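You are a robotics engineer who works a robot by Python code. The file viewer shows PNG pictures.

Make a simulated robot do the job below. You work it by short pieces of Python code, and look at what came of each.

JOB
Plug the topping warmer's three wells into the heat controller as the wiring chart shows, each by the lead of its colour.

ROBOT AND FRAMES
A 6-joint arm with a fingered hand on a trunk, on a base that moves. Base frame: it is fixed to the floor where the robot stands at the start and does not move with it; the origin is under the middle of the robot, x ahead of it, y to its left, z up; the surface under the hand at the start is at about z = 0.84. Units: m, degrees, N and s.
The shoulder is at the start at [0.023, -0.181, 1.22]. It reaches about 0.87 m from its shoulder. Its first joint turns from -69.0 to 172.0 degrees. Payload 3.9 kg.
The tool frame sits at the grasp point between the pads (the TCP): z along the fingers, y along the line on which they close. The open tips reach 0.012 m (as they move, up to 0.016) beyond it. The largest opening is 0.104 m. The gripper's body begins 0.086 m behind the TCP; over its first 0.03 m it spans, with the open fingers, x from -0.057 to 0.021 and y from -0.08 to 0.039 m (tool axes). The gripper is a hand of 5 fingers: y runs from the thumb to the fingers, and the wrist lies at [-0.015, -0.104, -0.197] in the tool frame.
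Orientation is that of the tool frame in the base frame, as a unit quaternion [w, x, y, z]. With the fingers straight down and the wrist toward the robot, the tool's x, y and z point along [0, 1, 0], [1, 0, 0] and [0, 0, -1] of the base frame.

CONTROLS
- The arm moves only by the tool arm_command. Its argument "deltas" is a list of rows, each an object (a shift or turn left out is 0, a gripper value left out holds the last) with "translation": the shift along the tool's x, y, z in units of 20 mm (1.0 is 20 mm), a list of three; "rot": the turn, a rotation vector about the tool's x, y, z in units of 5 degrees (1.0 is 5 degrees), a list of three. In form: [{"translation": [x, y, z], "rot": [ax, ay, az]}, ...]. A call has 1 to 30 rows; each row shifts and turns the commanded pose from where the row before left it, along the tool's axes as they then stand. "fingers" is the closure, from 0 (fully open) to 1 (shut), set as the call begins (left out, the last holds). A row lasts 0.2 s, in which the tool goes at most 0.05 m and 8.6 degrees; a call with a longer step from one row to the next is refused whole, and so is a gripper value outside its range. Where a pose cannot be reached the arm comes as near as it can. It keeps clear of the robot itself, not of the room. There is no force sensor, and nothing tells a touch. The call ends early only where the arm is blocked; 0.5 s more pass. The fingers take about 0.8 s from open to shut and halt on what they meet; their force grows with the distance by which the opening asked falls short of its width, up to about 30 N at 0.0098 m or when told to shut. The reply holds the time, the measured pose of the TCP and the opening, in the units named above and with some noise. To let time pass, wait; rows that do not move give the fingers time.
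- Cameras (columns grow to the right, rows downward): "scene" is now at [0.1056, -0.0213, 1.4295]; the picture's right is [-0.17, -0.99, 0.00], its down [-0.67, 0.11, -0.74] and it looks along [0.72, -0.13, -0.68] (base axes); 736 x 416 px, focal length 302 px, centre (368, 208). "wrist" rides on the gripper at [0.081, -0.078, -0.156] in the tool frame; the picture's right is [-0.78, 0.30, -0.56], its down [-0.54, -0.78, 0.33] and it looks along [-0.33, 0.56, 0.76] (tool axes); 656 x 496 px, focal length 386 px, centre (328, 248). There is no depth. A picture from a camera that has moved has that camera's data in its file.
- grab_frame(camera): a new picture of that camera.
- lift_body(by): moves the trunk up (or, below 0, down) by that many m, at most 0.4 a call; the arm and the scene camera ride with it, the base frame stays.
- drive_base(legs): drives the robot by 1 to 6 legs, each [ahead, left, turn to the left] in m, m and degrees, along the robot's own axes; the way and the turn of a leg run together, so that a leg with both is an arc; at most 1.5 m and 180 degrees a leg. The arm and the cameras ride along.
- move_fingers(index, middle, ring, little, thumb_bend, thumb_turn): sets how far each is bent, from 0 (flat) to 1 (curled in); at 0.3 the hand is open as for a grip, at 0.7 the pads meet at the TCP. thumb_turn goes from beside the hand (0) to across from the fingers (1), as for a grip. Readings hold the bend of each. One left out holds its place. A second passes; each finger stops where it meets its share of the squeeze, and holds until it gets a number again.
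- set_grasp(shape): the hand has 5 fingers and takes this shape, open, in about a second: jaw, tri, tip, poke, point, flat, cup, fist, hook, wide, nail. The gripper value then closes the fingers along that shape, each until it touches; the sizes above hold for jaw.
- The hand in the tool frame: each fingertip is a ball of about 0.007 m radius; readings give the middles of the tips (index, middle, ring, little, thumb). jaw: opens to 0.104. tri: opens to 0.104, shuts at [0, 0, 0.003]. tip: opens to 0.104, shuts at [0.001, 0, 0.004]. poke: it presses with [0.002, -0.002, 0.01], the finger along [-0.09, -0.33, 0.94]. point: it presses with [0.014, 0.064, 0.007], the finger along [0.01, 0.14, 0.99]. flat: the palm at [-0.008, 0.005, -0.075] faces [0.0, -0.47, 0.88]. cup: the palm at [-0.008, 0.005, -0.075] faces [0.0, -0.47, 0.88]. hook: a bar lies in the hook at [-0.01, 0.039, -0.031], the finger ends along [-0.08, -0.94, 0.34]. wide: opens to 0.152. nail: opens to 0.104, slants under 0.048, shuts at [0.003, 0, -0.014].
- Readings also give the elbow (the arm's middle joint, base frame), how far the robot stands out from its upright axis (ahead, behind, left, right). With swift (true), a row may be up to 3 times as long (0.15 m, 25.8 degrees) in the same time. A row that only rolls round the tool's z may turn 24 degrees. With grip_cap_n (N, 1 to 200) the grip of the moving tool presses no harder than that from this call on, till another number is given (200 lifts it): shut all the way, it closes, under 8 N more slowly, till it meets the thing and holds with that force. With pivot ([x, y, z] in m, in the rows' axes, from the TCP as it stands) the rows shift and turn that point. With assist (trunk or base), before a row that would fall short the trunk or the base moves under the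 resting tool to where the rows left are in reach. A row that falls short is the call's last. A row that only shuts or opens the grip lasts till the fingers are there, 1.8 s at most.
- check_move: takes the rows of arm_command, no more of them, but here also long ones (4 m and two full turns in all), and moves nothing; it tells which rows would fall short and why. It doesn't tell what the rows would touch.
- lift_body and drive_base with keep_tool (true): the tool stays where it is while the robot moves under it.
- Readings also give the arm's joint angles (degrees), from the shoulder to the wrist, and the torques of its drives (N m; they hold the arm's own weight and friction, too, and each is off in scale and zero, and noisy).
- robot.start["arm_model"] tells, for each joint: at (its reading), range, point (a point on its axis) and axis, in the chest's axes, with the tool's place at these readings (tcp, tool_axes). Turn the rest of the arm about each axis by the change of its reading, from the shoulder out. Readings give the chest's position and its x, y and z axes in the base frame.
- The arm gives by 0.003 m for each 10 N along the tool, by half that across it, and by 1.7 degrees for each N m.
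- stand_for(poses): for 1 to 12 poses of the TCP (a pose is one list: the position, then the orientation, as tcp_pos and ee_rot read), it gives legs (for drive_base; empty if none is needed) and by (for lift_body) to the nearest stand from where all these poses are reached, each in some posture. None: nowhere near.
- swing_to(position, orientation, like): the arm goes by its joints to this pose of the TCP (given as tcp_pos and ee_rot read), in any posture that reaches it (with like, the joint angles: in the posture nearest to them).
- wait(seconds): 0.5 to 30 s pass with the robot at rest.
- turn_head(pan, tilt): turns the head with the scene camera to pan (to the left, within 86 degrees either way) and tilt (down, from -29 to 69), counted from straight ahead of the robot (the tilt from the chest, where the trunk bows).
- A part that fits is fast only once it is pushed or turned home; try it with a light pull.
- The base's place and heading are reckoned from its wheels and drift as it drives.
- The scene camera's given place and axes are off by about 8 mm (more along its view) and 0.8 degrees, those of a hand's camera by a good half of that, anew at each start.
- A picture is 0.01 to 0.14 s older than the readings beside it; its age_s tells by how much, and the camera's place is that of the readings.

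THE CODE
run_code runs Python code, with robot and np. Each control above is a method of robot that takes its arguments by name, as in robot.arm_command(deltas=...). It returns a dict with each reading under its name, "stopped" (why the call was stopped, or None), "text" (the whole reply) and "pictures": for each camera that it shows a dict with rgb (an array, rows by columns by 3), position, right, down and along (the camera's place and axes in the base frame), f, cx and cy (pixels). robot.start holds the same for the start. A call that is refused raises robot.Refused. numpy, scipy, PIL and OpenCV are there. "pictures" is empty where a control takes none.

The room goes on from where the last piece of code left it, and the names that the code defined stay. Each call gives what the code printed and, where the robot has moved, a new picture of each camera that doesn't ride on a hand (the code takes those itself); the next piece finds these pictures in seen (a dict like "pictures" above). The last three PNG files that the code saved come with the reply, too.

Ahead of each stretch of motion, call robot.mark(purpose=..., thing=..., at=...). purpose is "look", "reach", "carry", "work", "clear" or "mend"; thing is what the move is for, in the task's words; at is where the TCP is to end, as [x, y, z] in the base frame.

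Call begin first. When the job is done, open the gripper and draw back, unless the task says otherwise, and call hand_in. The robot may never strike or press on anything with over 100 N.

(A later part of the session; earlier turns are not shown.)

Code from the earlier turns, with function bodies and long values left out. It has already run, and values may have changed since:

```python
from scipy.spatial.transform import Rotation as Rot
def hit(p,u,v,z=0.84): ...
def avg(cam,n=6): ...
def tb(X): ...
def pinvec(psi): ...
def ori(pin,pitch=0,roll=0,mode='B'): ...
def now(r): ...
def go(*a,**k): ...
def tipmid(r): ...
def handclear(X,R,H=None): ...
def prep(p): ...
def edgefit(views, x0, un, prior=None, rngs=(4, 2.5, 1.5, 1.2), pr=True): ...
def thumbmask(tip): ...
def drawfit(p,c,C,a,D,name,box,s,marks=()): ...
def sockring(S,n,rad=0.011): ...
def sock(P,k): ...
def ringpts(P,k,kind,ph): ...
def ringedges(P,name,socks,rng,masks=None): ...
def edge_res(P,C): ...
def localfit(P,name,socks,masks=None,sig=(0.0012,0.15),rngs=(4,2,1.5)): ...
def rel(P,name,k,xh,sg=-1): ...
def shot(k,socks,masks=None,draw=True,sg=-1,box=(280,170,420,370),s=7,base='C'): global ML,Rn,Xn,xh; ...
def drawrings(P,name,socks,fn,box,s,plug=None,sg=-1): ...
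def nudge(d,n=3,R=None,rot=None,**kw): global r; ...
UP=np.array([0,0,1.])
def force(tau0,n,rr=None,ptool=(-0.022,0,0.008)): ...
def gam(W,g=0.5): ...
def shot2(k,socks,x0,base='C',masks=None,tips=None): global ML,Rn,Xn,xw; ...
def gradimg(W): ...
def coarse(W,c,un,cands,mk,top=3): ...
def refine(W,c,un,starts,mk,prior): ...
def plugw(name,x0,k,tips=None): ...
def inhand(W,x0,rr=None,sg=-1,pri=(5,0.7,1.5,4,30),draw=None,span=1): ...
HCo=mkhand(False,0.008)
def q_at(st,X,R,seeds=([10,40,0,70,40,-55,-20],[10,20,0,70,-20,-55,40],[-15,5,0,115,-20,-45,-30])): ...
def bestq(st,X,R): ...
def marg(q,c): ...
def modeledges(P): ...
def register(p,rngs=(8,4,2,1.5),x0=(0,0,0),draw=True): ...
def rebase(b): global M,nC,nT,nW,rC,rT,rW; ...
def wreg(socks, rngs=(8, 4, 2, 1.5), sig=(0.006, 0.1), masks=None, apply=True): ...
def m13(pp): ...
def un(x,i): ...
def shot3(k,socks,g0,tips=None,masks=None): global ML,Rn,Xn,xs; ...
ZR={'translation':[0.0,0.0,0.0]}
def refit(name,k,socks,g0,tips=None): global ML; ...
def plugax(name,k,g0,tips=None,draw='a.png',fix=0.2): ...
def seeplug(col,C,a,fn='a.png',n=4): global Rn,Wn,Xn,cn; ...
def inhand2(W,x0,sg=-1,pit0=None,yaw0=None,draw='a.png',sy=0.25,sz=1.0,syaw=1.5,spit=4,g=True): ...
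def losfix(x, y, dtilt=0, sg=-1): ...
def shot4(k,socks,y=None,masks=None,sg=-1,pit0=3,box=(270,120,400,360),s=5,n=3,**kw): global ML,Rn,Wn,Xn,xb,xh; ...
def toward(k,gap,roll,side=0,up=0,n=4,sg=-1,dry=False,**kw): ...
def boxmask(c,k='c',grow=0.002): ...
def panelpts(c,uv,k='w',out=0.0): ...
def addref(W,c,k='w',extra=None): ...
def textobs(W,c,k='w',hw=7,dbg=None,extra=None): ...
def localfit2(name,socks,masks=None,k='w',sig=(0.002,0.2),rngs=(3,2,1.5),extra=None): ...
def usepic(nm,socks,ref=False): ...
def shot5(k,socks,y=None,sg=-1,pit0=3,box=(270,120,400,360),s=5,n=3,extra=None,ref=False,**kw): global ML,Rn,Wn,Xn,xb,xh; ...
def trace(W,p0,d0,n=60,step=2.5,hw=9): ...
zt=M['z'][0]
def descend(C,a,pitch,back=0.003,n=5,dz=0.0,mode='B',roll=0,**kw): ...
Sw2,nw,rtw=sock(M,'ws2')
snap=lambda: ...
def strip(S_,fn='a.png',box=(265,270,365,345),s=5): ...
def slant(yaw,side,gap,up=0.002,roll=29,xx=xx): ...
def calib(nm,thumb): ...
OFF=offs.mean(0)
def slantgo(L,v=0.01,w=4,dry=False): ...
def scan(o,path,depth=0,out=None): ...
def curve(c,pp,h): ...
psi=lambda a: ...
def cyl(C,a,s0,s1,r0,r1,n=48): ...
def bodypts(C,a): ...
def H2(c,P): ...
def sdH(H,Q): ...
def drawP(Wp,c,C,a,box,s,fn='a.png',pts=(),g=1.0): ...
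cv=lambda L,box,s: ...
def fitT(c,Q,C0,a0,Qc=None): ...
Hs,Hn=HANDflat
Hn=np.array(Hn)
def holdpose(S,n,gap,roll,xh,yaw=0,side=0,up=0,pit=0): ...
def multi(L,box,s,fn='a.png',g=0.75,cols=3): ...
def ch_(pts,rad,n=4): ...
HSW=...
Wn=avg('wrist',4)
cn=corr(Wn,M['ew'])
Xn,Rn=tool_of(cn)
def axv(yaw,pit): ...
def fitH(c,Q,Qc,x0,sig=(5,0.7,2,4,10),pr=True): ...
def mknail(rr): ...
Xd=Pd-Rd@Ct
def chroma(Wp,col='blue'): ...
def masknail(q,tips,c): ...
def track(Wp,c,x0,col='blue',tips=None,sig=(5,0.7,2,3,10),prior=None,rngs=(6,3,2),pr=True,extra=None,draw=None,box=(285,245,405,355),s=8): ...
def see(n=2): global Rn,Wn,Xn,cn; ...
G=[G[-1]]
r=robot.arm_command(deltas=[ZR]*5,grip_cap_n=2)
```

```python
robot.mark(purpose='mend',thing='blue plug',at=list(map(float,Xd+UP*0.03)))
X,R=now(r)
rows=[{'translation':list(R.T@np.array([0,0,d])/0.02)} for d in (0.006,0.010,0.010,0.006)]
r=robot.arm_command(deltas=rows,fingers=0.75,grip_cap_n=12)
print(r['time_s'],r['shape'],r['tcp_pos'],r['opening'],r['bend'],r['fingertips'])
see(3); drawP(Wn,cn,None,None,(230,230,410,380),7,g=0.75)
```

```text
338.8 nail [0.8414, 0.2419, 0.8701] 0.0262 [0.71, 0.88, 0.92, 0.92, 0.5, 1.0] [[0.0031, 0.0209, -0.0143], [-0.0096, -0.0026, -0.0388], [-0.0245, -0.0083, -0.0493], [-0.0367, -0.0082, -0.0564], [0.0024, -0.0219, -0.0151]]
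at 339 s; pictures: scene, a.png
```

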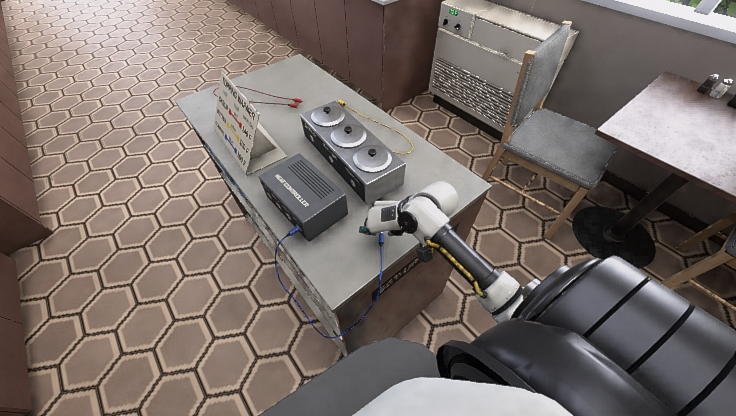

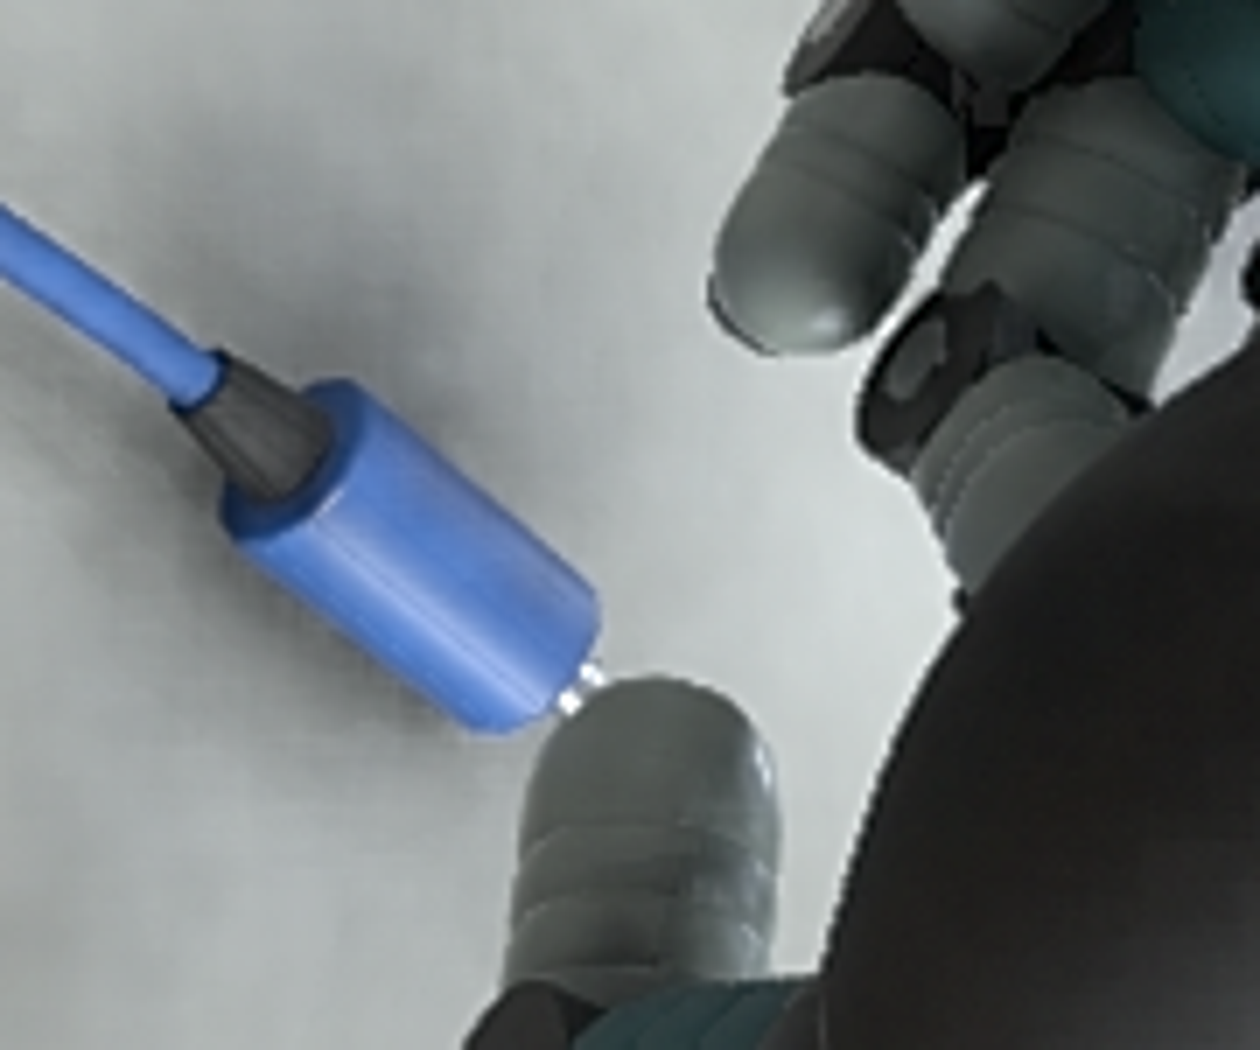

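```python
box=(230,230,410,380)
Q=cv([(362,386),(440,455),(520,525),(590,590),(599,620),(585,660),(530,723),(495,733),(462,722),(390,665),(310,602),(240,546),(220,515),(226,485),(320,383),(342,379)],box,7)
C=hit(cn,230+420/7,230+560/7,zt+0.0075)
Cp,ap=fitT(cn,Q,C,pinvec(-47),cv([(217,351),(168,404)],box,7))
print(tb(Cp),psi(ap),Rn.T@(Cp-Xn)*1000,Rn.T@ap)
Rg=ori(ap,19,0); at=Rg.T@ap
Cp2=Cp+Rn@np.array([0.0001,-0.0004,0])
Xg=Cp2-Rg@(np.array([0.0027,-0.0005,-0.0143])+at*0.003)
print(Xg,Xn)
robot.mark(purpose='reach',thing='blue plug',at=list(map(float,Xg)))
nudge(Xg+UP*0.003-Xn,n=5,rot=np.degrees(Rot.from_matrix(Rg@Rn.T).as_rotvec()))
print(r['time_s'],r['tcp_pos'],r['opening'],r['fingertips'])
see(3)
print(Rn.T@(Cp2-Xn)*1000,Rn.T@ap, Xg-Xn)
drawP(Wn,cn,Cp2,ap,(275,235,415,355),8,g=0.7)
```

```text
res [-0.49 -0.82 -0.95 -0.81  0.11 -0.16  0.31 -0.09 -0.52 -0.65 -0.75 -0.94  0.2  -0.05  0.16  0.05 -0.34 -0.05]
[0.4885 0.2123] -47.234835386464155 [ 9.042   0.984  19.4288] [-0.9572  0.0042  0.2893]
[0.8418 0.2405 0.8371] [0.8421 0.2422 0.8709]
340.3 None 0.0265 [5.79, 5.69, 0.22, 4.49, -0.56, 0.65, 0.0] [0.0017, 0.0199, -0.0143] [0.0011, -0.0207, -0.0152] []
340.3 [0.8403, 0.2389, 0.8392] 0.0265 [[0.0017, 0.0199, -0.0143], [-0.0091, -0.0039, -0.0468], [-0.0254, -0.0066, -0.0549], [-0.0367, -0.0083, -0.0616], [0.0011, -0.0207, -0.0152]]
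[  2.0103  -0.8375 -10.8261] [-0.9463 -0.0043  0.3232] [ 0.0008  0.0009 -0.003 ]
at 340 s; pictures: scene, a.png
```

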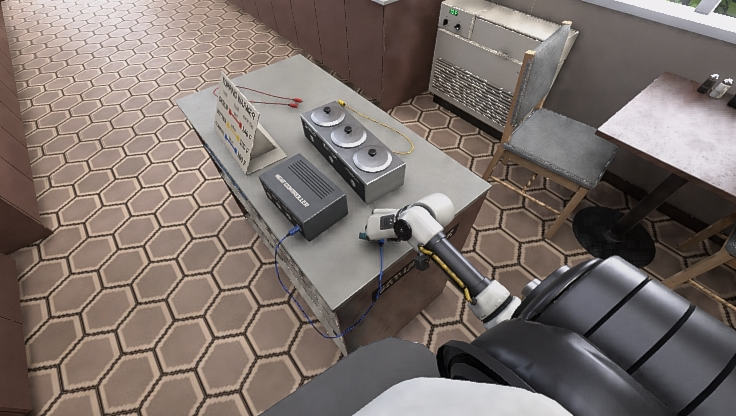

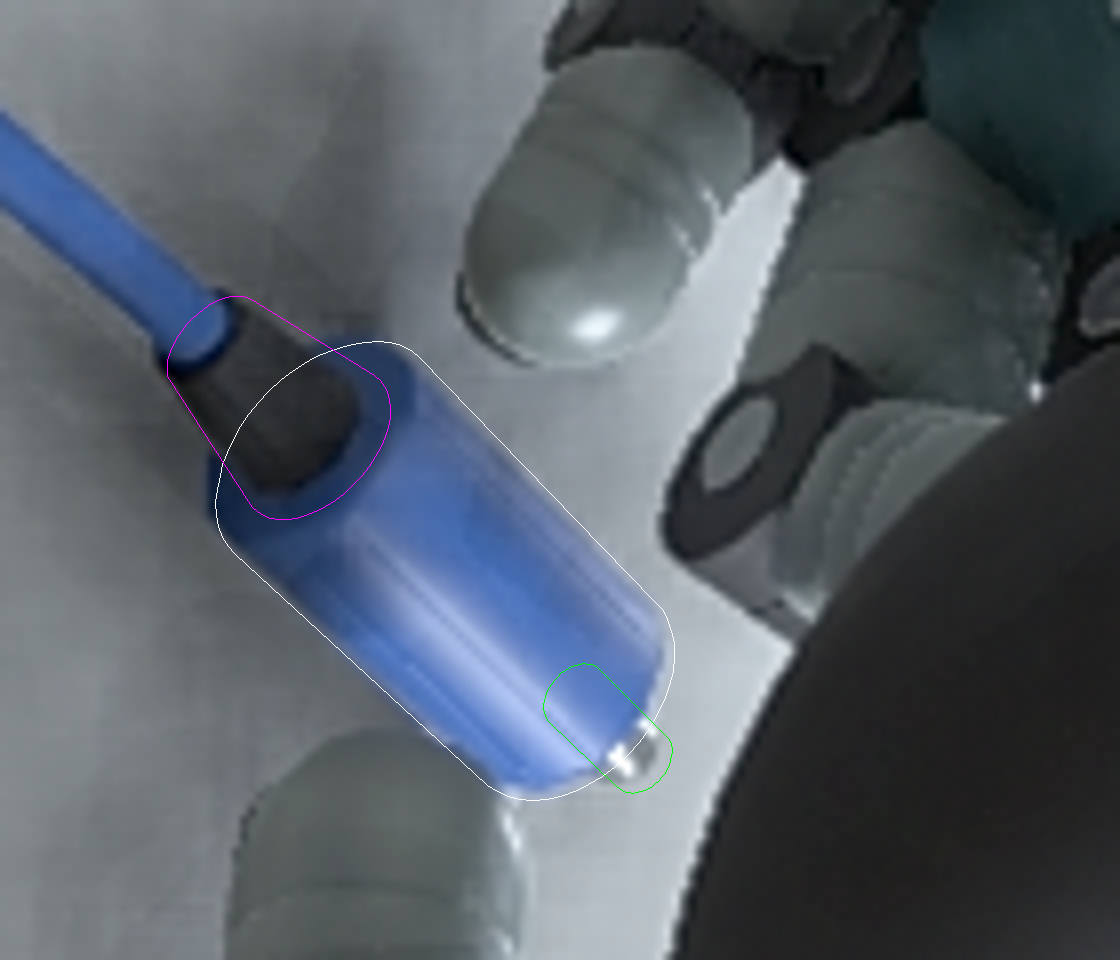

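```python
nudge(-ap*0.0023+np.array([0,0,-0.003]),n=3)
print(r['time_s'],r['tcp_pos'],r['opening'],r['fingertips'])
Wa=avg('wrist',2)
r=robot.arm_command(deltas=[ZR],fingers=1.0,grip_cap_n=13)
print(r['time_s'],r['tcp_pos'],r['opening'],r['bend'],r['fingertips'],r['joint torques'])
see(3)
multi([Wa,Wn],(285,245,405,365),7,g=0.65)
```

```text
341.1 None 0.0265 [5.09, 5.65, 0.19, 4.69, -0.46, 0.76, 0.04] [0.0017, 0.0199, -0.0143] [0.0011, -0.0207, -0.0152] []
341.1 [0.841, 0.241, 0.8358] 0.0265 [[0.0017, 0.0199, -0.0143], [-0.0091, -0.0039, -0.0468], [-0.0254, -0.0066, -0.0549], [-0.0367, -0.0083, -0.0616], [0.0011, -0.0207, -0.0152]]
342.6 [0.841, 0.241, 0.8357] 0.0093 [0.74, 0.96, 0.98, 1.0, 0.5, 1.0] [[0.005, 0.0105, -0.0147], [-0.0099, -0.0038, -0.0524], [-0.0247, -0.0079, -0.0601], [-0.0361, -0.0075, -0.0664], [0.0027, -0.0134, -0.0157]] [5.42, 5.64, 0.23, 4.81, -0.51, 0.71, 0.04]
at 343 s; pictures: scene, a.png
```

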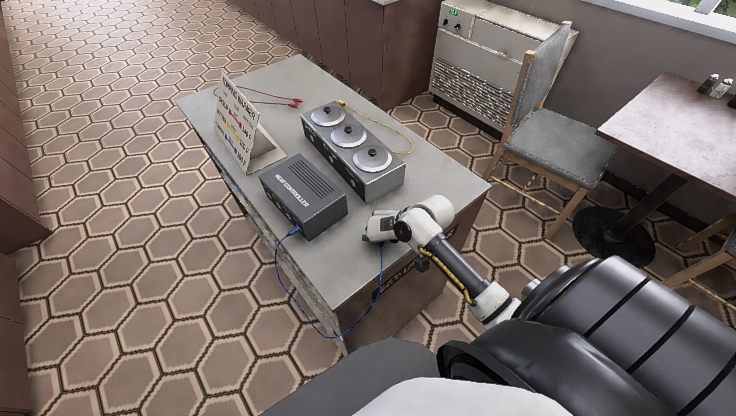

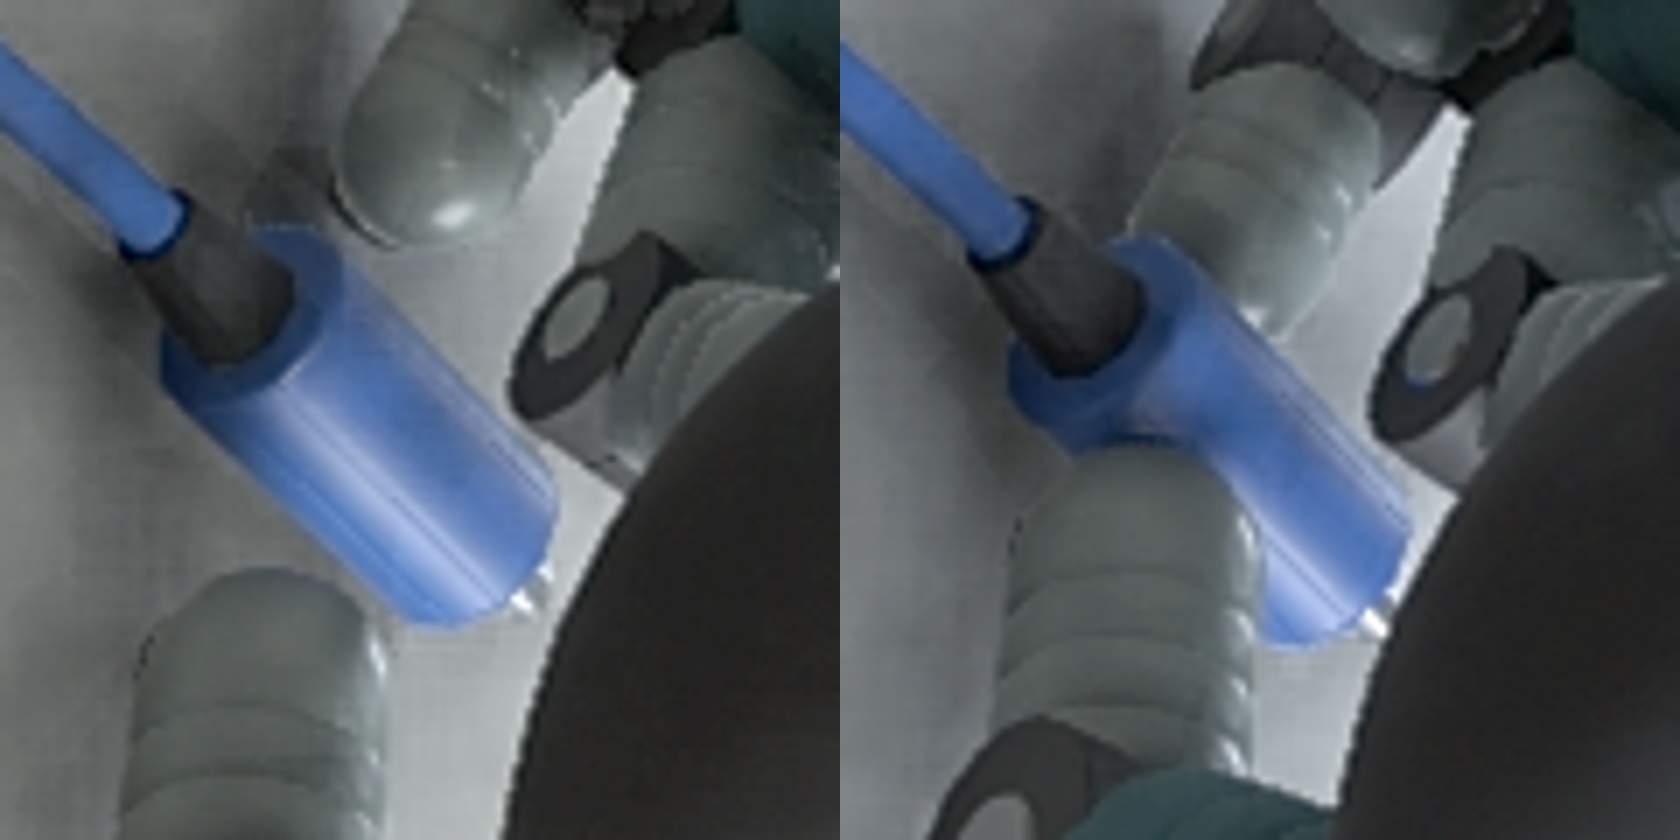

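```python
box=(285,245,405,365)
Q=cv([(330,240),(360,270),(470,385),(520,440),(560,490),(569,520),(562,560),(500,635),(465,647),(432,640),(225,447),(190,415),(168,385),(170,350),(280,243),(305,236)],box,7)
Cp,ap=fitT(cn,Q,Cp2,ap,cv([(192,199),(130,258)],box,7))
print(Rn.T@(Cp-Xn)*1000,Rn.T@ap)
at=Rn.T@ap; x0=np.r_[Rn.T@(Cp-Xn)*1000,np.degrees(np.arctan2(at[1],-at[0])),np.degrees(np.arcsin(at[2]))]; print(x0)
xr=track(Wn,cn,x0,tips=r['fingertips'],sig=(5,0.3,1,2,10)); Wref=Wn
xh=(x0[:3]/1000,axv(0,17))
X1,R1=holdpose(Sw2,nw,0.014,31,xh,45,0.14,0.008,-4)
print(tb(X1),handclear(X1,R1,HSW))
X,R=now(r)
robot.mark(purpose='carry',thing='blue plug',at=list(map(float,holdpose(Sw2,nw,0.003,31,xh,5,0,0,-3)[0])))
HAND=HCo
go([(X+UP*0.018,R),(X1,R1)],v=0.01,w=5)
print(r['time_s'],r['opening'],r['bend'],r['fingertips'])
G=[Wn,snap()]
for i in range(4):
    r=robot.move_fingers(ring=0,little=0)
    print(r['time_s'],r['opening'],r['bend'],r['fingertips'][0],r['fingertips'][1],r['fingertips'][4])
    G.append(snap())
    if r['opening']<0.004: break
multi(G,(285,245,405,365),4,cols=3,g=0.65)
```

```text
res [-0.05 -0.91 -0.24 -0.19 -0.48 -0.17  0.01  0.5   0.21 -1.04 -1.37 -1.13  0.09  0.49  0.    0.27 -0.81 -0.08]
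[ -0.1242  -1.4504 -14.0201] [-0.9461 -0.0302  0.3225]
[ -0.1242  -1.4504 -14.0201  -1.8266  18.8153]
x [ -0.24  -1.42 -13.85  -4.34  17.57] n 49 rms 0.32 dir 47.8 len 47.3
[0.4481 0.2151] {'camera': ('table', 114), 'flange': ('table', 92), 'index': ('table', 48), 'little': ('warmer', 35), 'middle': ('ctrl', 16), 'palm': ('warmer', 83), 'ring': ('ctrl', 17), 'sweep': ('ctrl', 14), 'thumb': ('table', 23)}
rows 11 ikerr 0.0 arm (0.091, 'table', 'wrist', 11) hand (-0.018, 'table', 'index', 0) 
 qmin [-13.  24.   0. 101.  42. -61. -70.] qmax [ -8.  38.   0. 110.  90. -33. -54.] dqmax 8.0
{'stopped': None, 'time_s': 345.9, 'tcp_pos': [0.8334, 0.2042, 0.8794], 'ee_rot': [0.277, 0.945, 0.164, -0.051], 'opening': 0.009, 'bend': [0.74, 1.0, 1.0, 1.0, 0.5, 1.0], 'joint angles': [-11.9, 37.0, 0.0, 102.7, 86.7, -32.5, -67.9], 'joint torques': [5.43, 8.25, 0.14, 3.97, -0.15, 0.54, 0.0], 'chest position': [1.2731, 0.5367, 1.3425]}
!! ["joints allow a turn about the tool's z of: [100.0, -130.0]"]
 err mm [ 1.4 -0.3  0.7] deg [ 0.05  0.22 -0.24]
345.9 0.009 [0.74, 1.0, 1.0, 1.0, 0.5, 1.0] [[0.005, 0.0105, -0.0147], [-0.0096, -0.0032, -0.0599], [-0.0257, -0.0057, -0.0653], [-0.0369, -0.005, -0.0715], [0.0027, -0.0134, -0.0157]]
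347.2 0.0091 [0.74, 1.0, 0.93, 0.95, 0.5, 1.0] [0.0044, 0.0094, -0.0131] [-0.0096, -0.0032, -0.0599] [0.0025, -0.014, -0.0152]
348.5 0.0091 [0.74, 1.0, 0.83, 0.86, 0.5, 1.0] [0.0044, 0.0094, -0.0131] [-0.0096, -0.0032, -0.0599] [0.0025, -0.014, -0.0152]
349.8 0.0091 [0.74, 1.0, 0.74, 0.78, 0.5, 1.0] [0.0044, 0.0094, -0.0131] [-0.0096, -0.0032, -0.0599] [0.0025, -0.014, -0.0152]
351.1 0.0089 [0.74, 1.0, 0.55, 0.65, 0.5, 1.0] [0.0042, 0.0112, -0.0128] [-0.0096, -0.0032, -0.0599] [0.003, -0.0123, -0.0147]
at 351 s; pictures: scene, a.png
```

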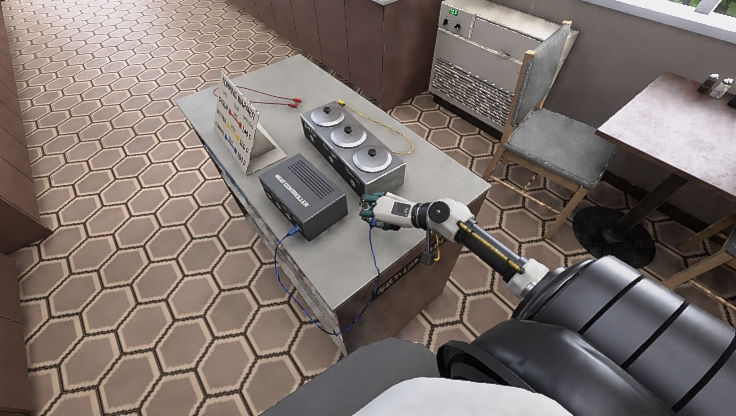

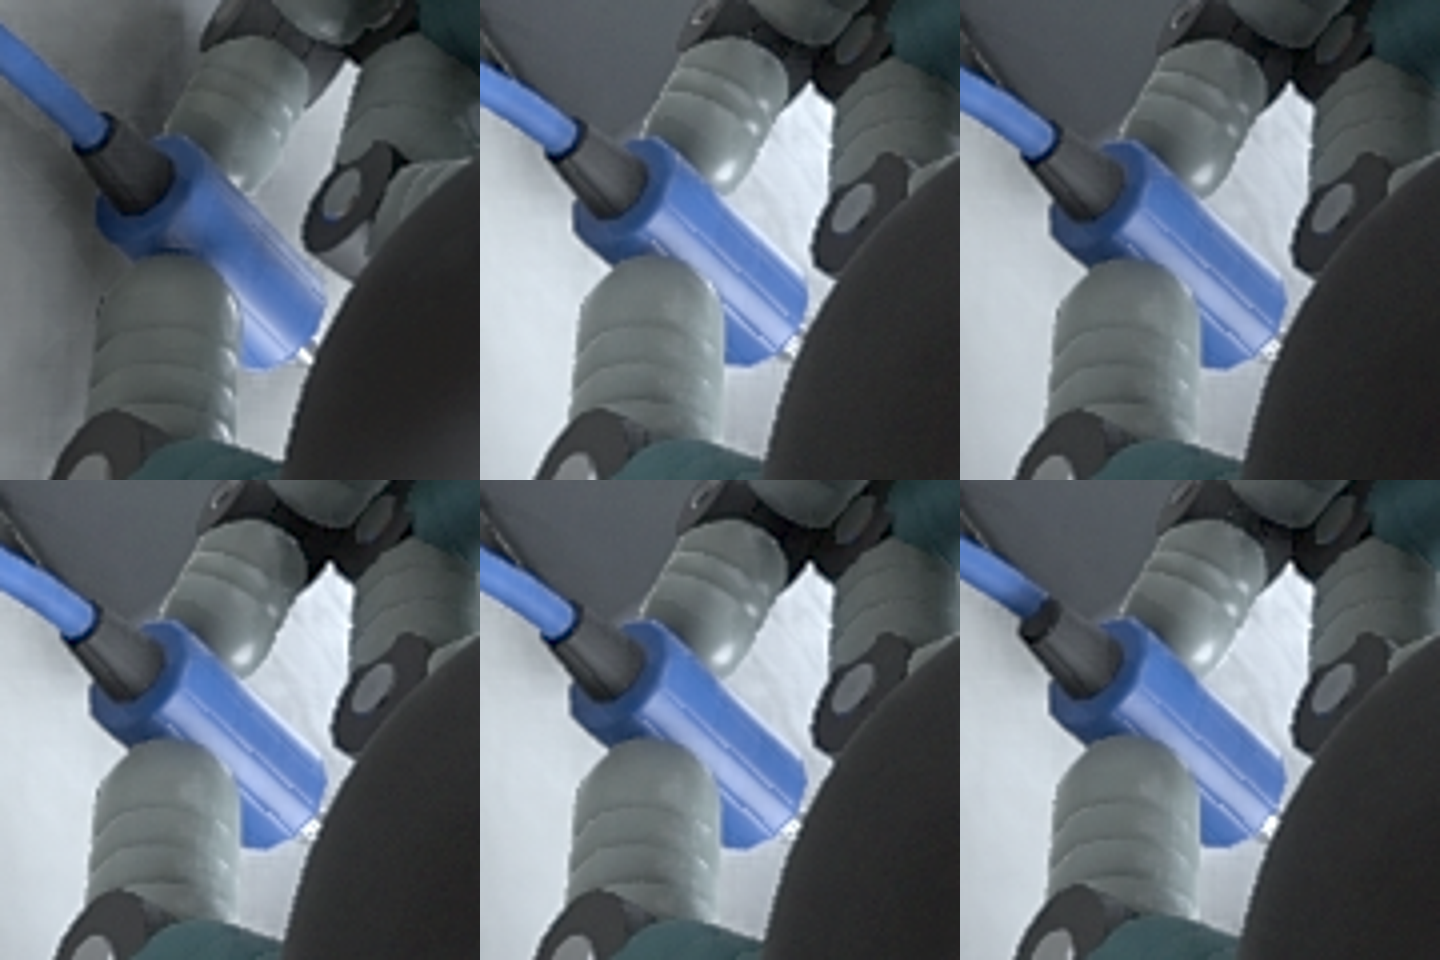

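```python
G=[G[-1]]
for i in range(7):
    r=robot.move_fingers(ring=0,little=0)
    print(r['time_s'],r['opening'],r['bend'],r['fingertips'])
    G.append(snap())
    if r['opening']<0.004 or max(r['bend'][2:4])<0.05: break
multi([G[0],G[len(G)//2],G[-1]],(285,245,405,365),4,cols=3,g=0.65,fn='b.png')
see(3)
xa=track(Wn,cn,x0,tips=r['fingertips'],prior=[0,-0.8,-13.5,-2,17],sig=(5,0.4,0.7,2,5),draw='a.png',s=10)
```

```text
352.8 0.0084 [0.73, 1.0, 0.27, 0.4, 1.0, 1.0] [[0.0032, 0.0126, -0.012], [-0.0096, -0.0032, -0.0599], [-0.0301, 0.065, -0.0122], [-0.0459, 0.0499, -0.0224], [0.0033, -0.0097, -0.0136]]
353.9 0.0084 [0.73, 1.0, 0.2, 0.22, 1.0, 1.0] [[0.0032, 0.0126, -0.012], [-0.0096, -0.0032, -0.0599], [-0.0313, 0.0738, -0.0118], [-0.0503, 0.0631, -0.0269], [0.0033, -0.0097, -0.0136]]
354.8 0.0084 [0.73, 1.0, 0.14, 0.1, 1.0, 1.0] [[0.0032, 0.0126, -0.012], [-0.0096, -0.0032, -0.0599], [-0.031, 0.0817, -0.013], [-0.0512, 0.0707, -0.0324], [0.0033, -0.0097, -0.0136]]
355.7 0.0084 [0.73, 1.0, 0.09, 0.06, 1.0, 1.0] [[0.0032, 0.0126, -0.012], [-0.0096, -0.0032, -0.0599], [-0.0326, 0.0882, -0.0168], [-0.0518, 0.0724, -0.034], [0.0033, -0.0097, -0.0136]]
356.6 0.0084 [0.73, 1.0, 0.05, 0.06, 1.0, 1.0] [[0.0032, 0.0126, -0.012], [-0.0096, -0.0032, -0.0599], [-0.0321, 0.0931, -0.0208], [-0.0518, 0.0724, -0.034], [0.0033, -0.0097, -0.0136]]
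357.5 0.0084 [0.73, 1.0, 0.05, 0.06, 1.0, 1.0] [[0.0032, 0.0126, -0.012], [-0.0096, -0.0032, -0.0599], [-0.0321, 0.0931, -0.0208], [-0.0518, 0.0724, -0.034], [0.0033, -0.0097, -0.0136]]
358.4 0.0084 [0.73, 1.0, 0.05, 0.06, 1.0, 1.0] [[0.0032, 0.0126, -0.012], [-0.0096, -0.0032, -0.0599], [-0.0321, 0.0931, -0.0208], [-0.0518, 0.0724, -0.034], [0.0033, -0.0097, -0.0136]]
x [  0.71   0.11 -13.55  -2.41  16.23] n 35 rms 0.66 dir 45.0 len 47.3
at 358 s; pictures: scene, b.png, a.png
```

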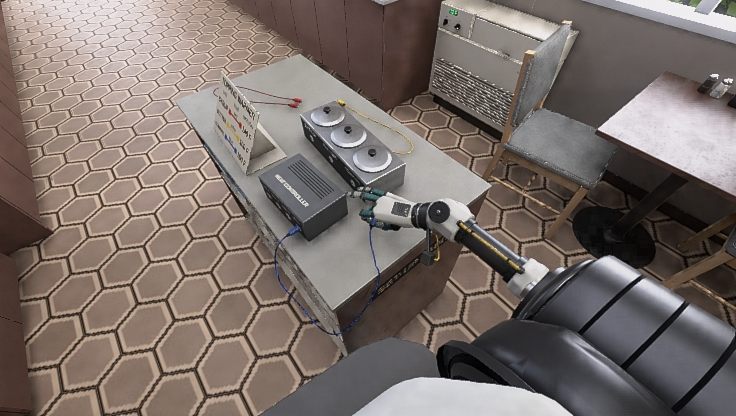

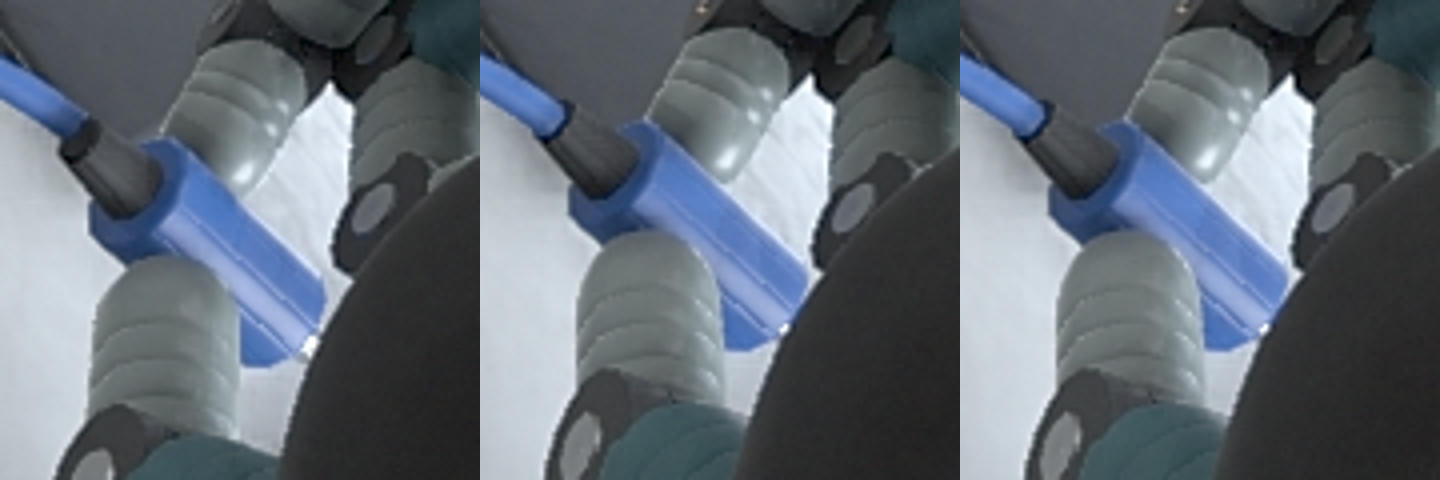

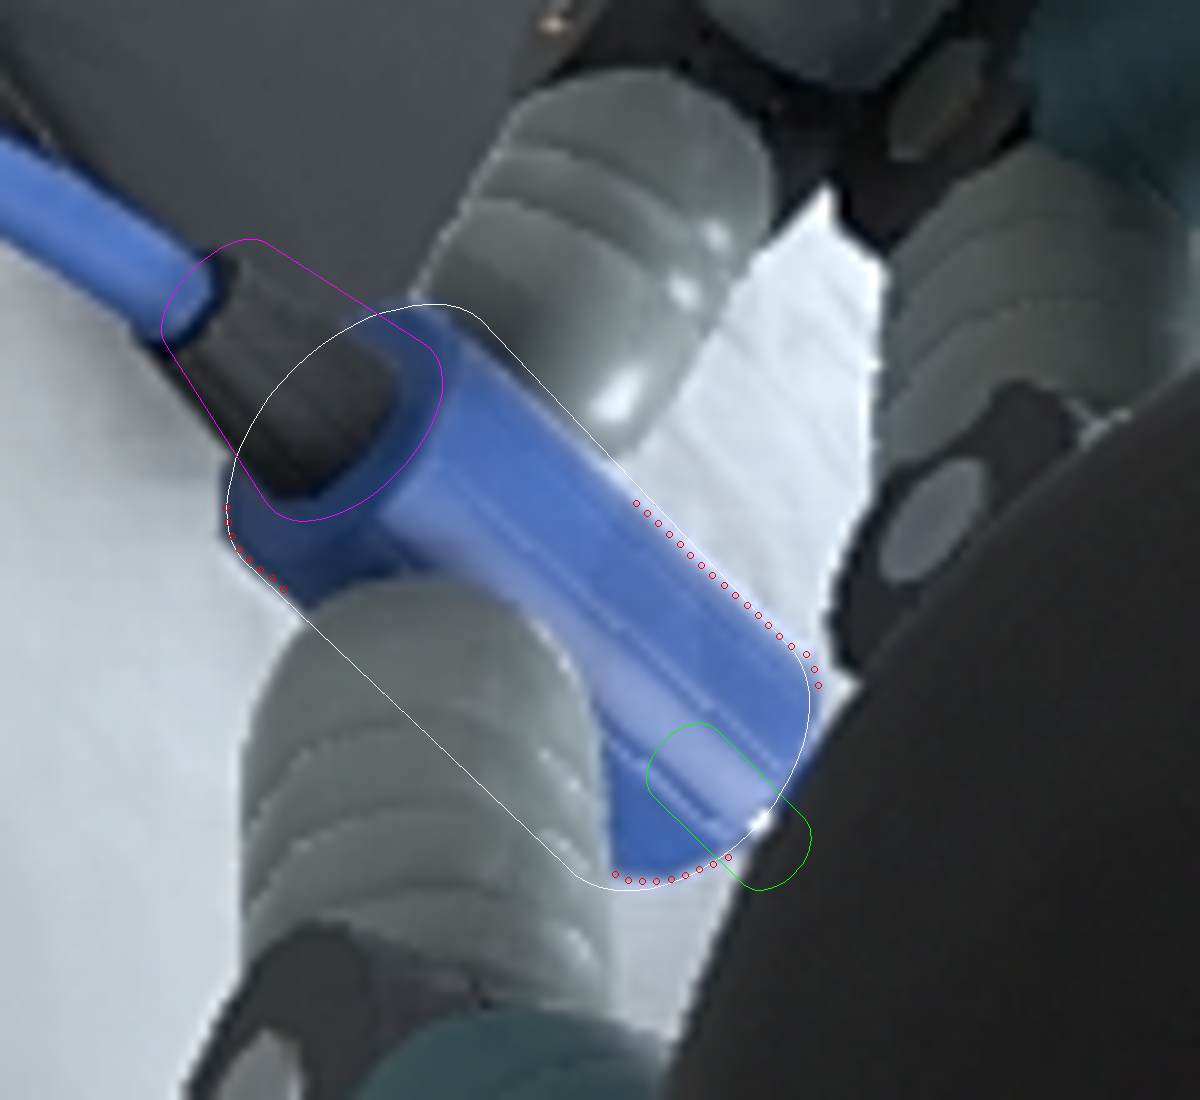

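```python
def bodypts(C,a):
    return np.vstack([cyl(C,a,-0.01375,0.01375,0.0068,0.0068),cyl(C,a,-0.0132,0.0132,0.00725,0.00725)])
box=(285,245,405,355)
Q=cv([(450,322),(530,397),(620,480),(720,572),(805,655),(820,690),(818,735),(745,845),(700,872),(650,884),(615,878),(235,555),(270,587),(300,612),(222,520),(223,475),(385,303),(420,298)],box,10)
Qc=cv([(218,250),(135,330)],box,10)
xf,(C_,a_)=fitH(cn,Q,Qc,[0,1.3,-12.8,-1,15],sig=(5,0.5,1,3,8))
drawP(Wn,cn,C_,a_,box,10,g=0.75,pts=Q)
xt=track(Wn,cn,xf,tips=r['fingertips'],sig=(5,0.3,0.7,2,5))
def mknail(rr,midcurl=True):
    ft=np.array(rr['fingertips'])
    idn=ch_([(0.006,0.022,-0.082),(0.005,0.041,-0.043),(0.004,0.031,-0.023),ft[0]],[0.011,0.0095,0.009,0.007])
    thn=ch_([(0.003,-0.035,-0.095),(0.003,-0.042,-0.062),(0.003,-0.041,-0.038),(0.003,-0.030,-0.013),ft[4]],[0.018,0.017,0.012,0.010,0.0075])
    L=[idn,thn]; nm=['index']*len(idn)+['thumb']*len(thn)
    c=ch_([(-0.011,0.022,-0.084),(-0.010,0.027,-0.042),(-0.010,0.004,-0.040),ft[1]],[0.0095,0.009,0.0085,0.007]) if midcurl else ch_([(-0.011,0.022,-0.084),ft[1]],[0.0095,0.007],n=14)
    L.append(c); nm+=['middle']*len(c)
    for n_,b,t in (('ring',(-0.028,0.018,-0.084),ft[2]),('little',(-0.044,0.010,-0.088),ft[3])):
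        c=ch_([b,t],[0.0095,0.007],n=14); L.append(c); nm+=[n_]*len(c)
    keep=np.isin(Hn,['palm','camera','flange']); L.append(Hs[keep]); nm+=[str(x) for x in Hn[keep]]
    return np.vstack(L),nm
HNAIL=mknail(r); HAND=HNAIL
xh=(xf[:3]/1000,axv(xf[3],xf[4]))
for side,yaw,gap,up in [(0.11,38,0.008,0.004),(0.085,34,0.004,0.002),(0.06,30,0.003,0.002),(0.045,26,0.003,0.002),(0.03,19,0.003,0.002),(0.015,12,0.003,0.001),(0,6,0.003,0.0),(0,6,-0.001,0),(0,2,-0.003,0),(0,0,-0.008,0)]:
  for pp_ in (-2,):
    X_,R_=holdpose(Sw2,nw,gap,31,xh,yaw,side,up,pp_ if gap>-0.002 else 0); h=handclear(X_,R_,HNAIL)
    ce=tb(X_+R_@(xh[0]-xh[1]*0.0235))
    print(side,yaw,gap,np.round(tb(X_),3),round(X_[2]-zt,3),'cone end',np.round(ce,3),{str(k):v for k,v in h.items() if v[1]<10})
```

```text
x [  0.34   0.61 -12.86  -3.48   9.75] sd [0.39 0.39 0.68 0.92 1.34] res [-0.  -0.1 -0.1 -0.  -0.3  0.1  0.3  0.2  0.  -0.1  0.  -0.   0.1  0.1 -0.1  0.3  0.7  1.  -0.7 -0.2]
x [  0.12   0.75 -12.56  -2.95  13.01] n 35 rms 0.49 dir 43.3 len 48.7
0.11 38 0.008 [0.419 0.223] 0.032 cone end [0.438 0.205] {'ring': ('ctrl', 9)}
0.085 34 0.004 [0.393 0.228] 0.03 cone end [0.41  0.209] {'little': ('warmer', 7)}
0.06 30 0.003 [0.366 0.231] 0.03 cone end [0.383 0.211] {'little': ('warmer', 6), 'middle': ('warmer', 6)}
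0.045 26 0.003 [0.35  0.232] 0.03 cone end [0.365 0.21 ] {'little': ('warmer', 4), 'middle': ('warmer', 2), 'palm': ('warmer', 8), 'thumb': ('warmer', 6)}
0.03 19 0.003 [0.332 0.233] 0.03 cone end [0.345 0.21 ] {'little': ('warmer', 4), 'middle': ('warmer', 4), 'palm': ('warmer', 7), 'thumb': ('warmer', 4)}
0.015 12 0.003 [0.315 0.234] 0.029 cone end [0.324 0.21 ] {'little': ('warmer', 3), 'middle': ('warmer', 7), 'palm': ('warmer', 5), 'ring': ('warmer', 7), 'thumb': ('warmer', 6)}
0 6 0.003 [0.298 0.236] 0.028 cone end [0.305 0.211] {'little': ('warmer', 2), 'middle': ('warmer', 9), 'palm': ('warmer', 3), 'ring': ('warmer', 1), 'thumb': ('warmer', 9)}
0 6 -0.001 [0.298 0.24 ] 0.028 cone end [0.305 0.215] {'little': ('warmer', 2), 'middle': ('warmer', 5), 'palm': ('warmer', 3), 'ring': ('warmer', -1), 'thumb': ('warmer', 5)}
0 2 -0.003 [0.297 0.243] 0.027 cone end [0.302 0.217] {'little': ('lids', 3), 'middle': ('warmer', 4), 'palm': ('warmer', 3), 'ring': ('warmer', -1), 'thumb': ('warmer', 8)}
0 0 -0.008 [0.297 0.248] 0.027 cone end [0.301 0.222] {'little': ('lids', 0), 'middle': ('warmer', 0), 'palm': ('warmer', 3), 'ring': ('warmer', -1), 'thumb': ('warmer', 5)}
at 358 s; pictures: a.png
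```

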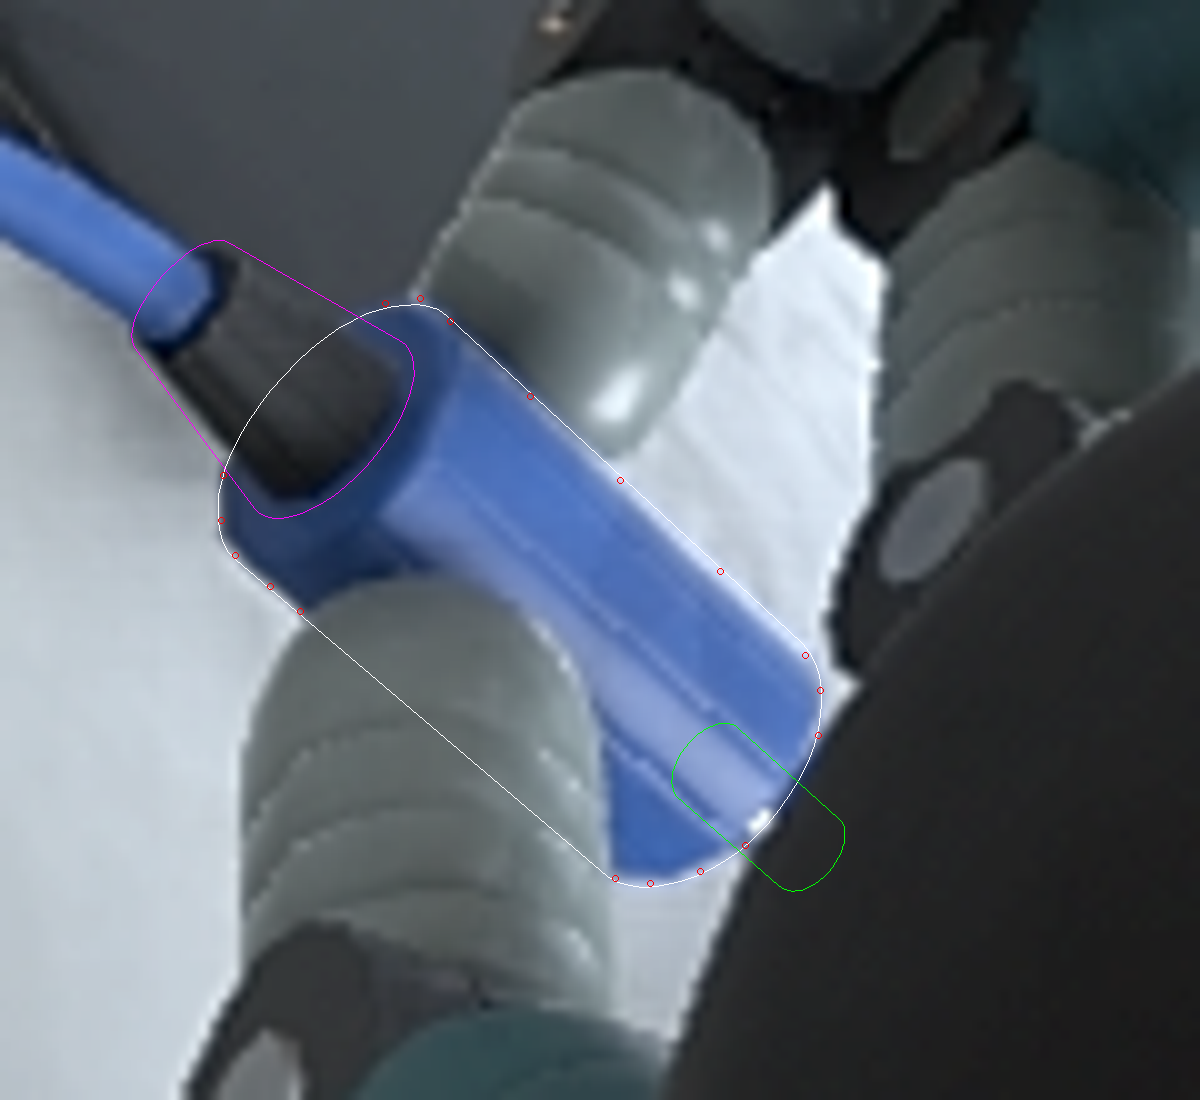

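```python
print('OFF',OFF, 'Xn - reading',Xn-np.array(r['tcp_pos']))
xc=np.array([0.2,0.8,-12.6,-2.3,12.5]); xh=(xc[:3]/1000,axv(xc[3],xc[4]))
SOCK=(Sw2,nw)
def steps(L,v=0.01,w=4,dry=False):
    w_=[holdpose(SOCK[0],SOCK[1],gap,roll,xh,yaw,side,up,pit) for side,yaw,gap,up,roll,pit in L]
    go(w_,v=v,w=w,dry=dry)
def status(col='blue',fn='a.png',full=(150,100,480,420),s=4):
    global xt
    see(2); print(r['time_s'],'tips',r['fingertips'][0],r['fingertips'][4],'spare',r['fingertips'][2],r['fingertips'][3],'tau',r['joint torques'])
    xt=track(Wn,cn,xt,col=col,tips=r['fingertips'],prior=xc,sig=(5,0.4,1.0,3,5))
    drawP(Wn,cn,Xn+Rn@(xt[:3]/1000),Rn@axv(xt[3],xt[4]),full,s,fn=fn,g=0.7)
robot.mark(purpose='carry',thing='blue plug',at=list(map(float,holdpose(Sw2,nw,0.003,33,xh,5,0,0,-1)[0])))
steps([(0.11,38,0.008,0.005,32,-1),(0.085,34,0.005,0.003,33,-1),(0.06,30,0.005,0.003,33,-1)])
status()
```

```text
OFF [ 0.001  -0.0009  0.0003] Xn - reading [ 0.0018  0.0015 -0.0008]
rows 11 ikerr 0.1 arm (0.071, 'table', 'wrist', 9) hand (0.008, 'ctrl', 'index', 10) 
 qmin [-12.  26.   0.  90.  73. -34. -71.] qmax [  1.  38.   0. 102.  89. -31. -63.] dqmax 3.0
{'stopped': None, 'time_s': 361.7, 'tcp_pos': [0.7962, 0.1289, 0.8729], 'ee_rot': [0.291, 0.951, 0.074, -0.075], 'opening': 0.0084, 'bend': [0.73, 1.0, 0.05, 0.06, 1.0, 1.0], 'joint angles': [1.3, 25.2, 0.0, 91.0, 71.4, -31.3, -61.3], 'joint torques': [8.14, 7.48, 0.05, 4.67, -0.07, 0.71, 0.03], 'chest position': [1.2722, 0.5387, 1.3414]}
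!! ["joints allow a turn about the tool's z of: [30.0, -130.0]"]
 err mm [-0.4  0.  -0. ] deg [-0.11 -0.02  0.01]
361.7 tips [0.0032, 0.0126, -0.012] [0.0033, -0.0097, -0.0136] spare [-0.0321, 0.0931, -0.0208] [-0.0518, 0.0724, -0.034] tau [8.14, 7.48, 0.05, 4.67, -0.07, 0.71, 0.03]
x [  0.28   0.89 -12.37  -2.04  12.5 ] n 38 rms 0.37 dir 42.0 len 48.7
at 362 s; pictures: scene, a.png
```

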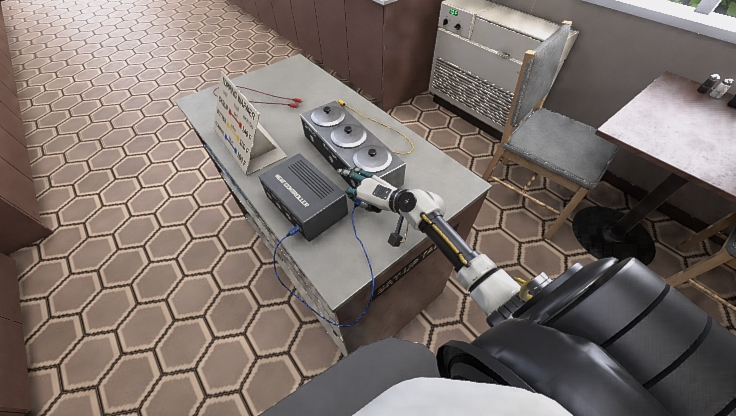

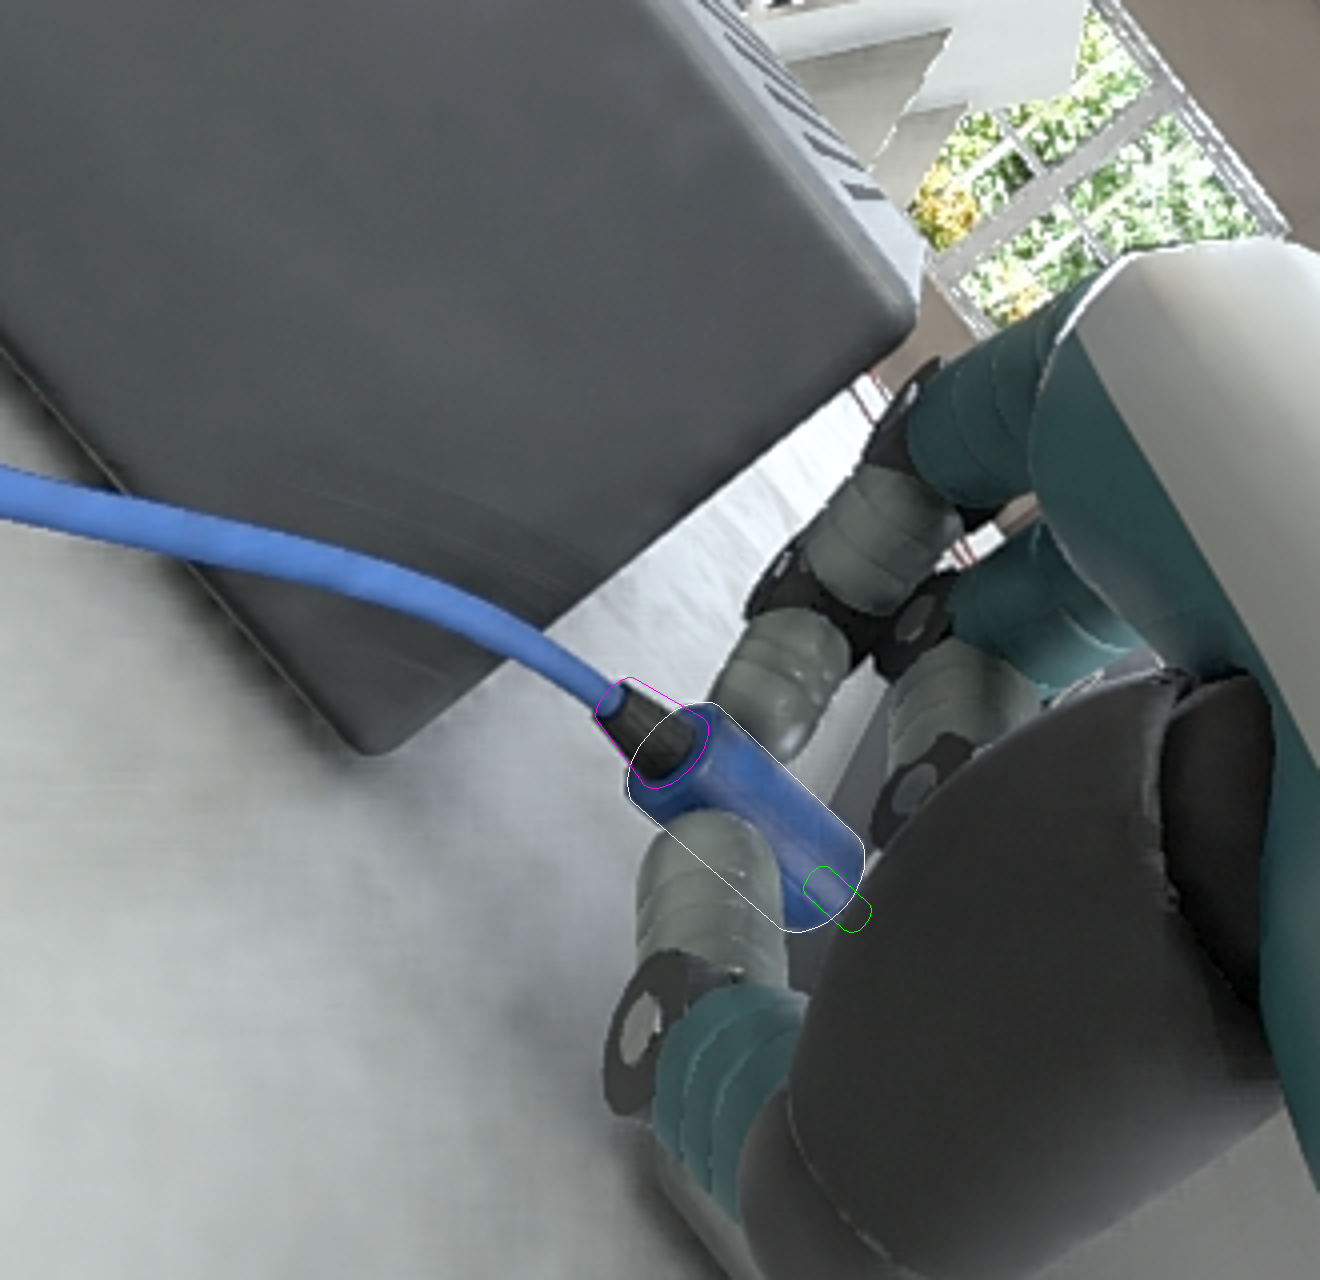

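```python
steps([(0.045,26,0.004,0.003,33,-1),(0.03,19,0.004,0.002,33,-1)],v=0.007,w=3)
status()
```

```text
rows 7 ikerr 0.0 arm (0.064, 'warmer', 'wrist', 7) hand (0.005, 'warmer', 'middle', 3) 
 qmin [  2.  17.   0.  87.  48. -31. -63.] qmax [  5.  26.   0.  90.  73. -25. -45.] dqmax 6.0
{'stopped': None, 'time_s': 363.7, 'tcp_pos': [0.7844, 0.0956, 0.8723], 'ee_rot': [0.279, 0.954, -0.016, -0.104], 'opening': 0.0084, 'bend': [0.73, 1.0, 0.05, 0.06, 1.0, 1.0], 'joint angles': [5.2, 16.3, 0.0, 87.5, 46.7, -25.9, -44.2], 'joint torques': [9.13, 5.18, 0.26, 5.08, -0.25, 1.02, 0.03], 'chest position': [1.2723, 0.5384, 1.3414]}
!! ["joints allow a turn about the tool's z of: [20.0, -140.0]"]
 err mm [-0.5 -1.6  0.4] deg [0.29 0.2  0.09]
363.7 tips [0.0032, 0.0126, -0.012] [0.0033, -0.0097, -0.0136] spare [-0.0321, 0.0931, -0.0208] [-0.0518, 0.0724, -0.034] tau [9.13, 5.18, 0.26, 5.08, -0.25, 1.02, 0.03]
x [  0.74   0.88 -12.61  -1.41  12.41] n 38 rms 0.23 dir 41.4 len 48.6
at 364 s; pictures: scene, a.png
```

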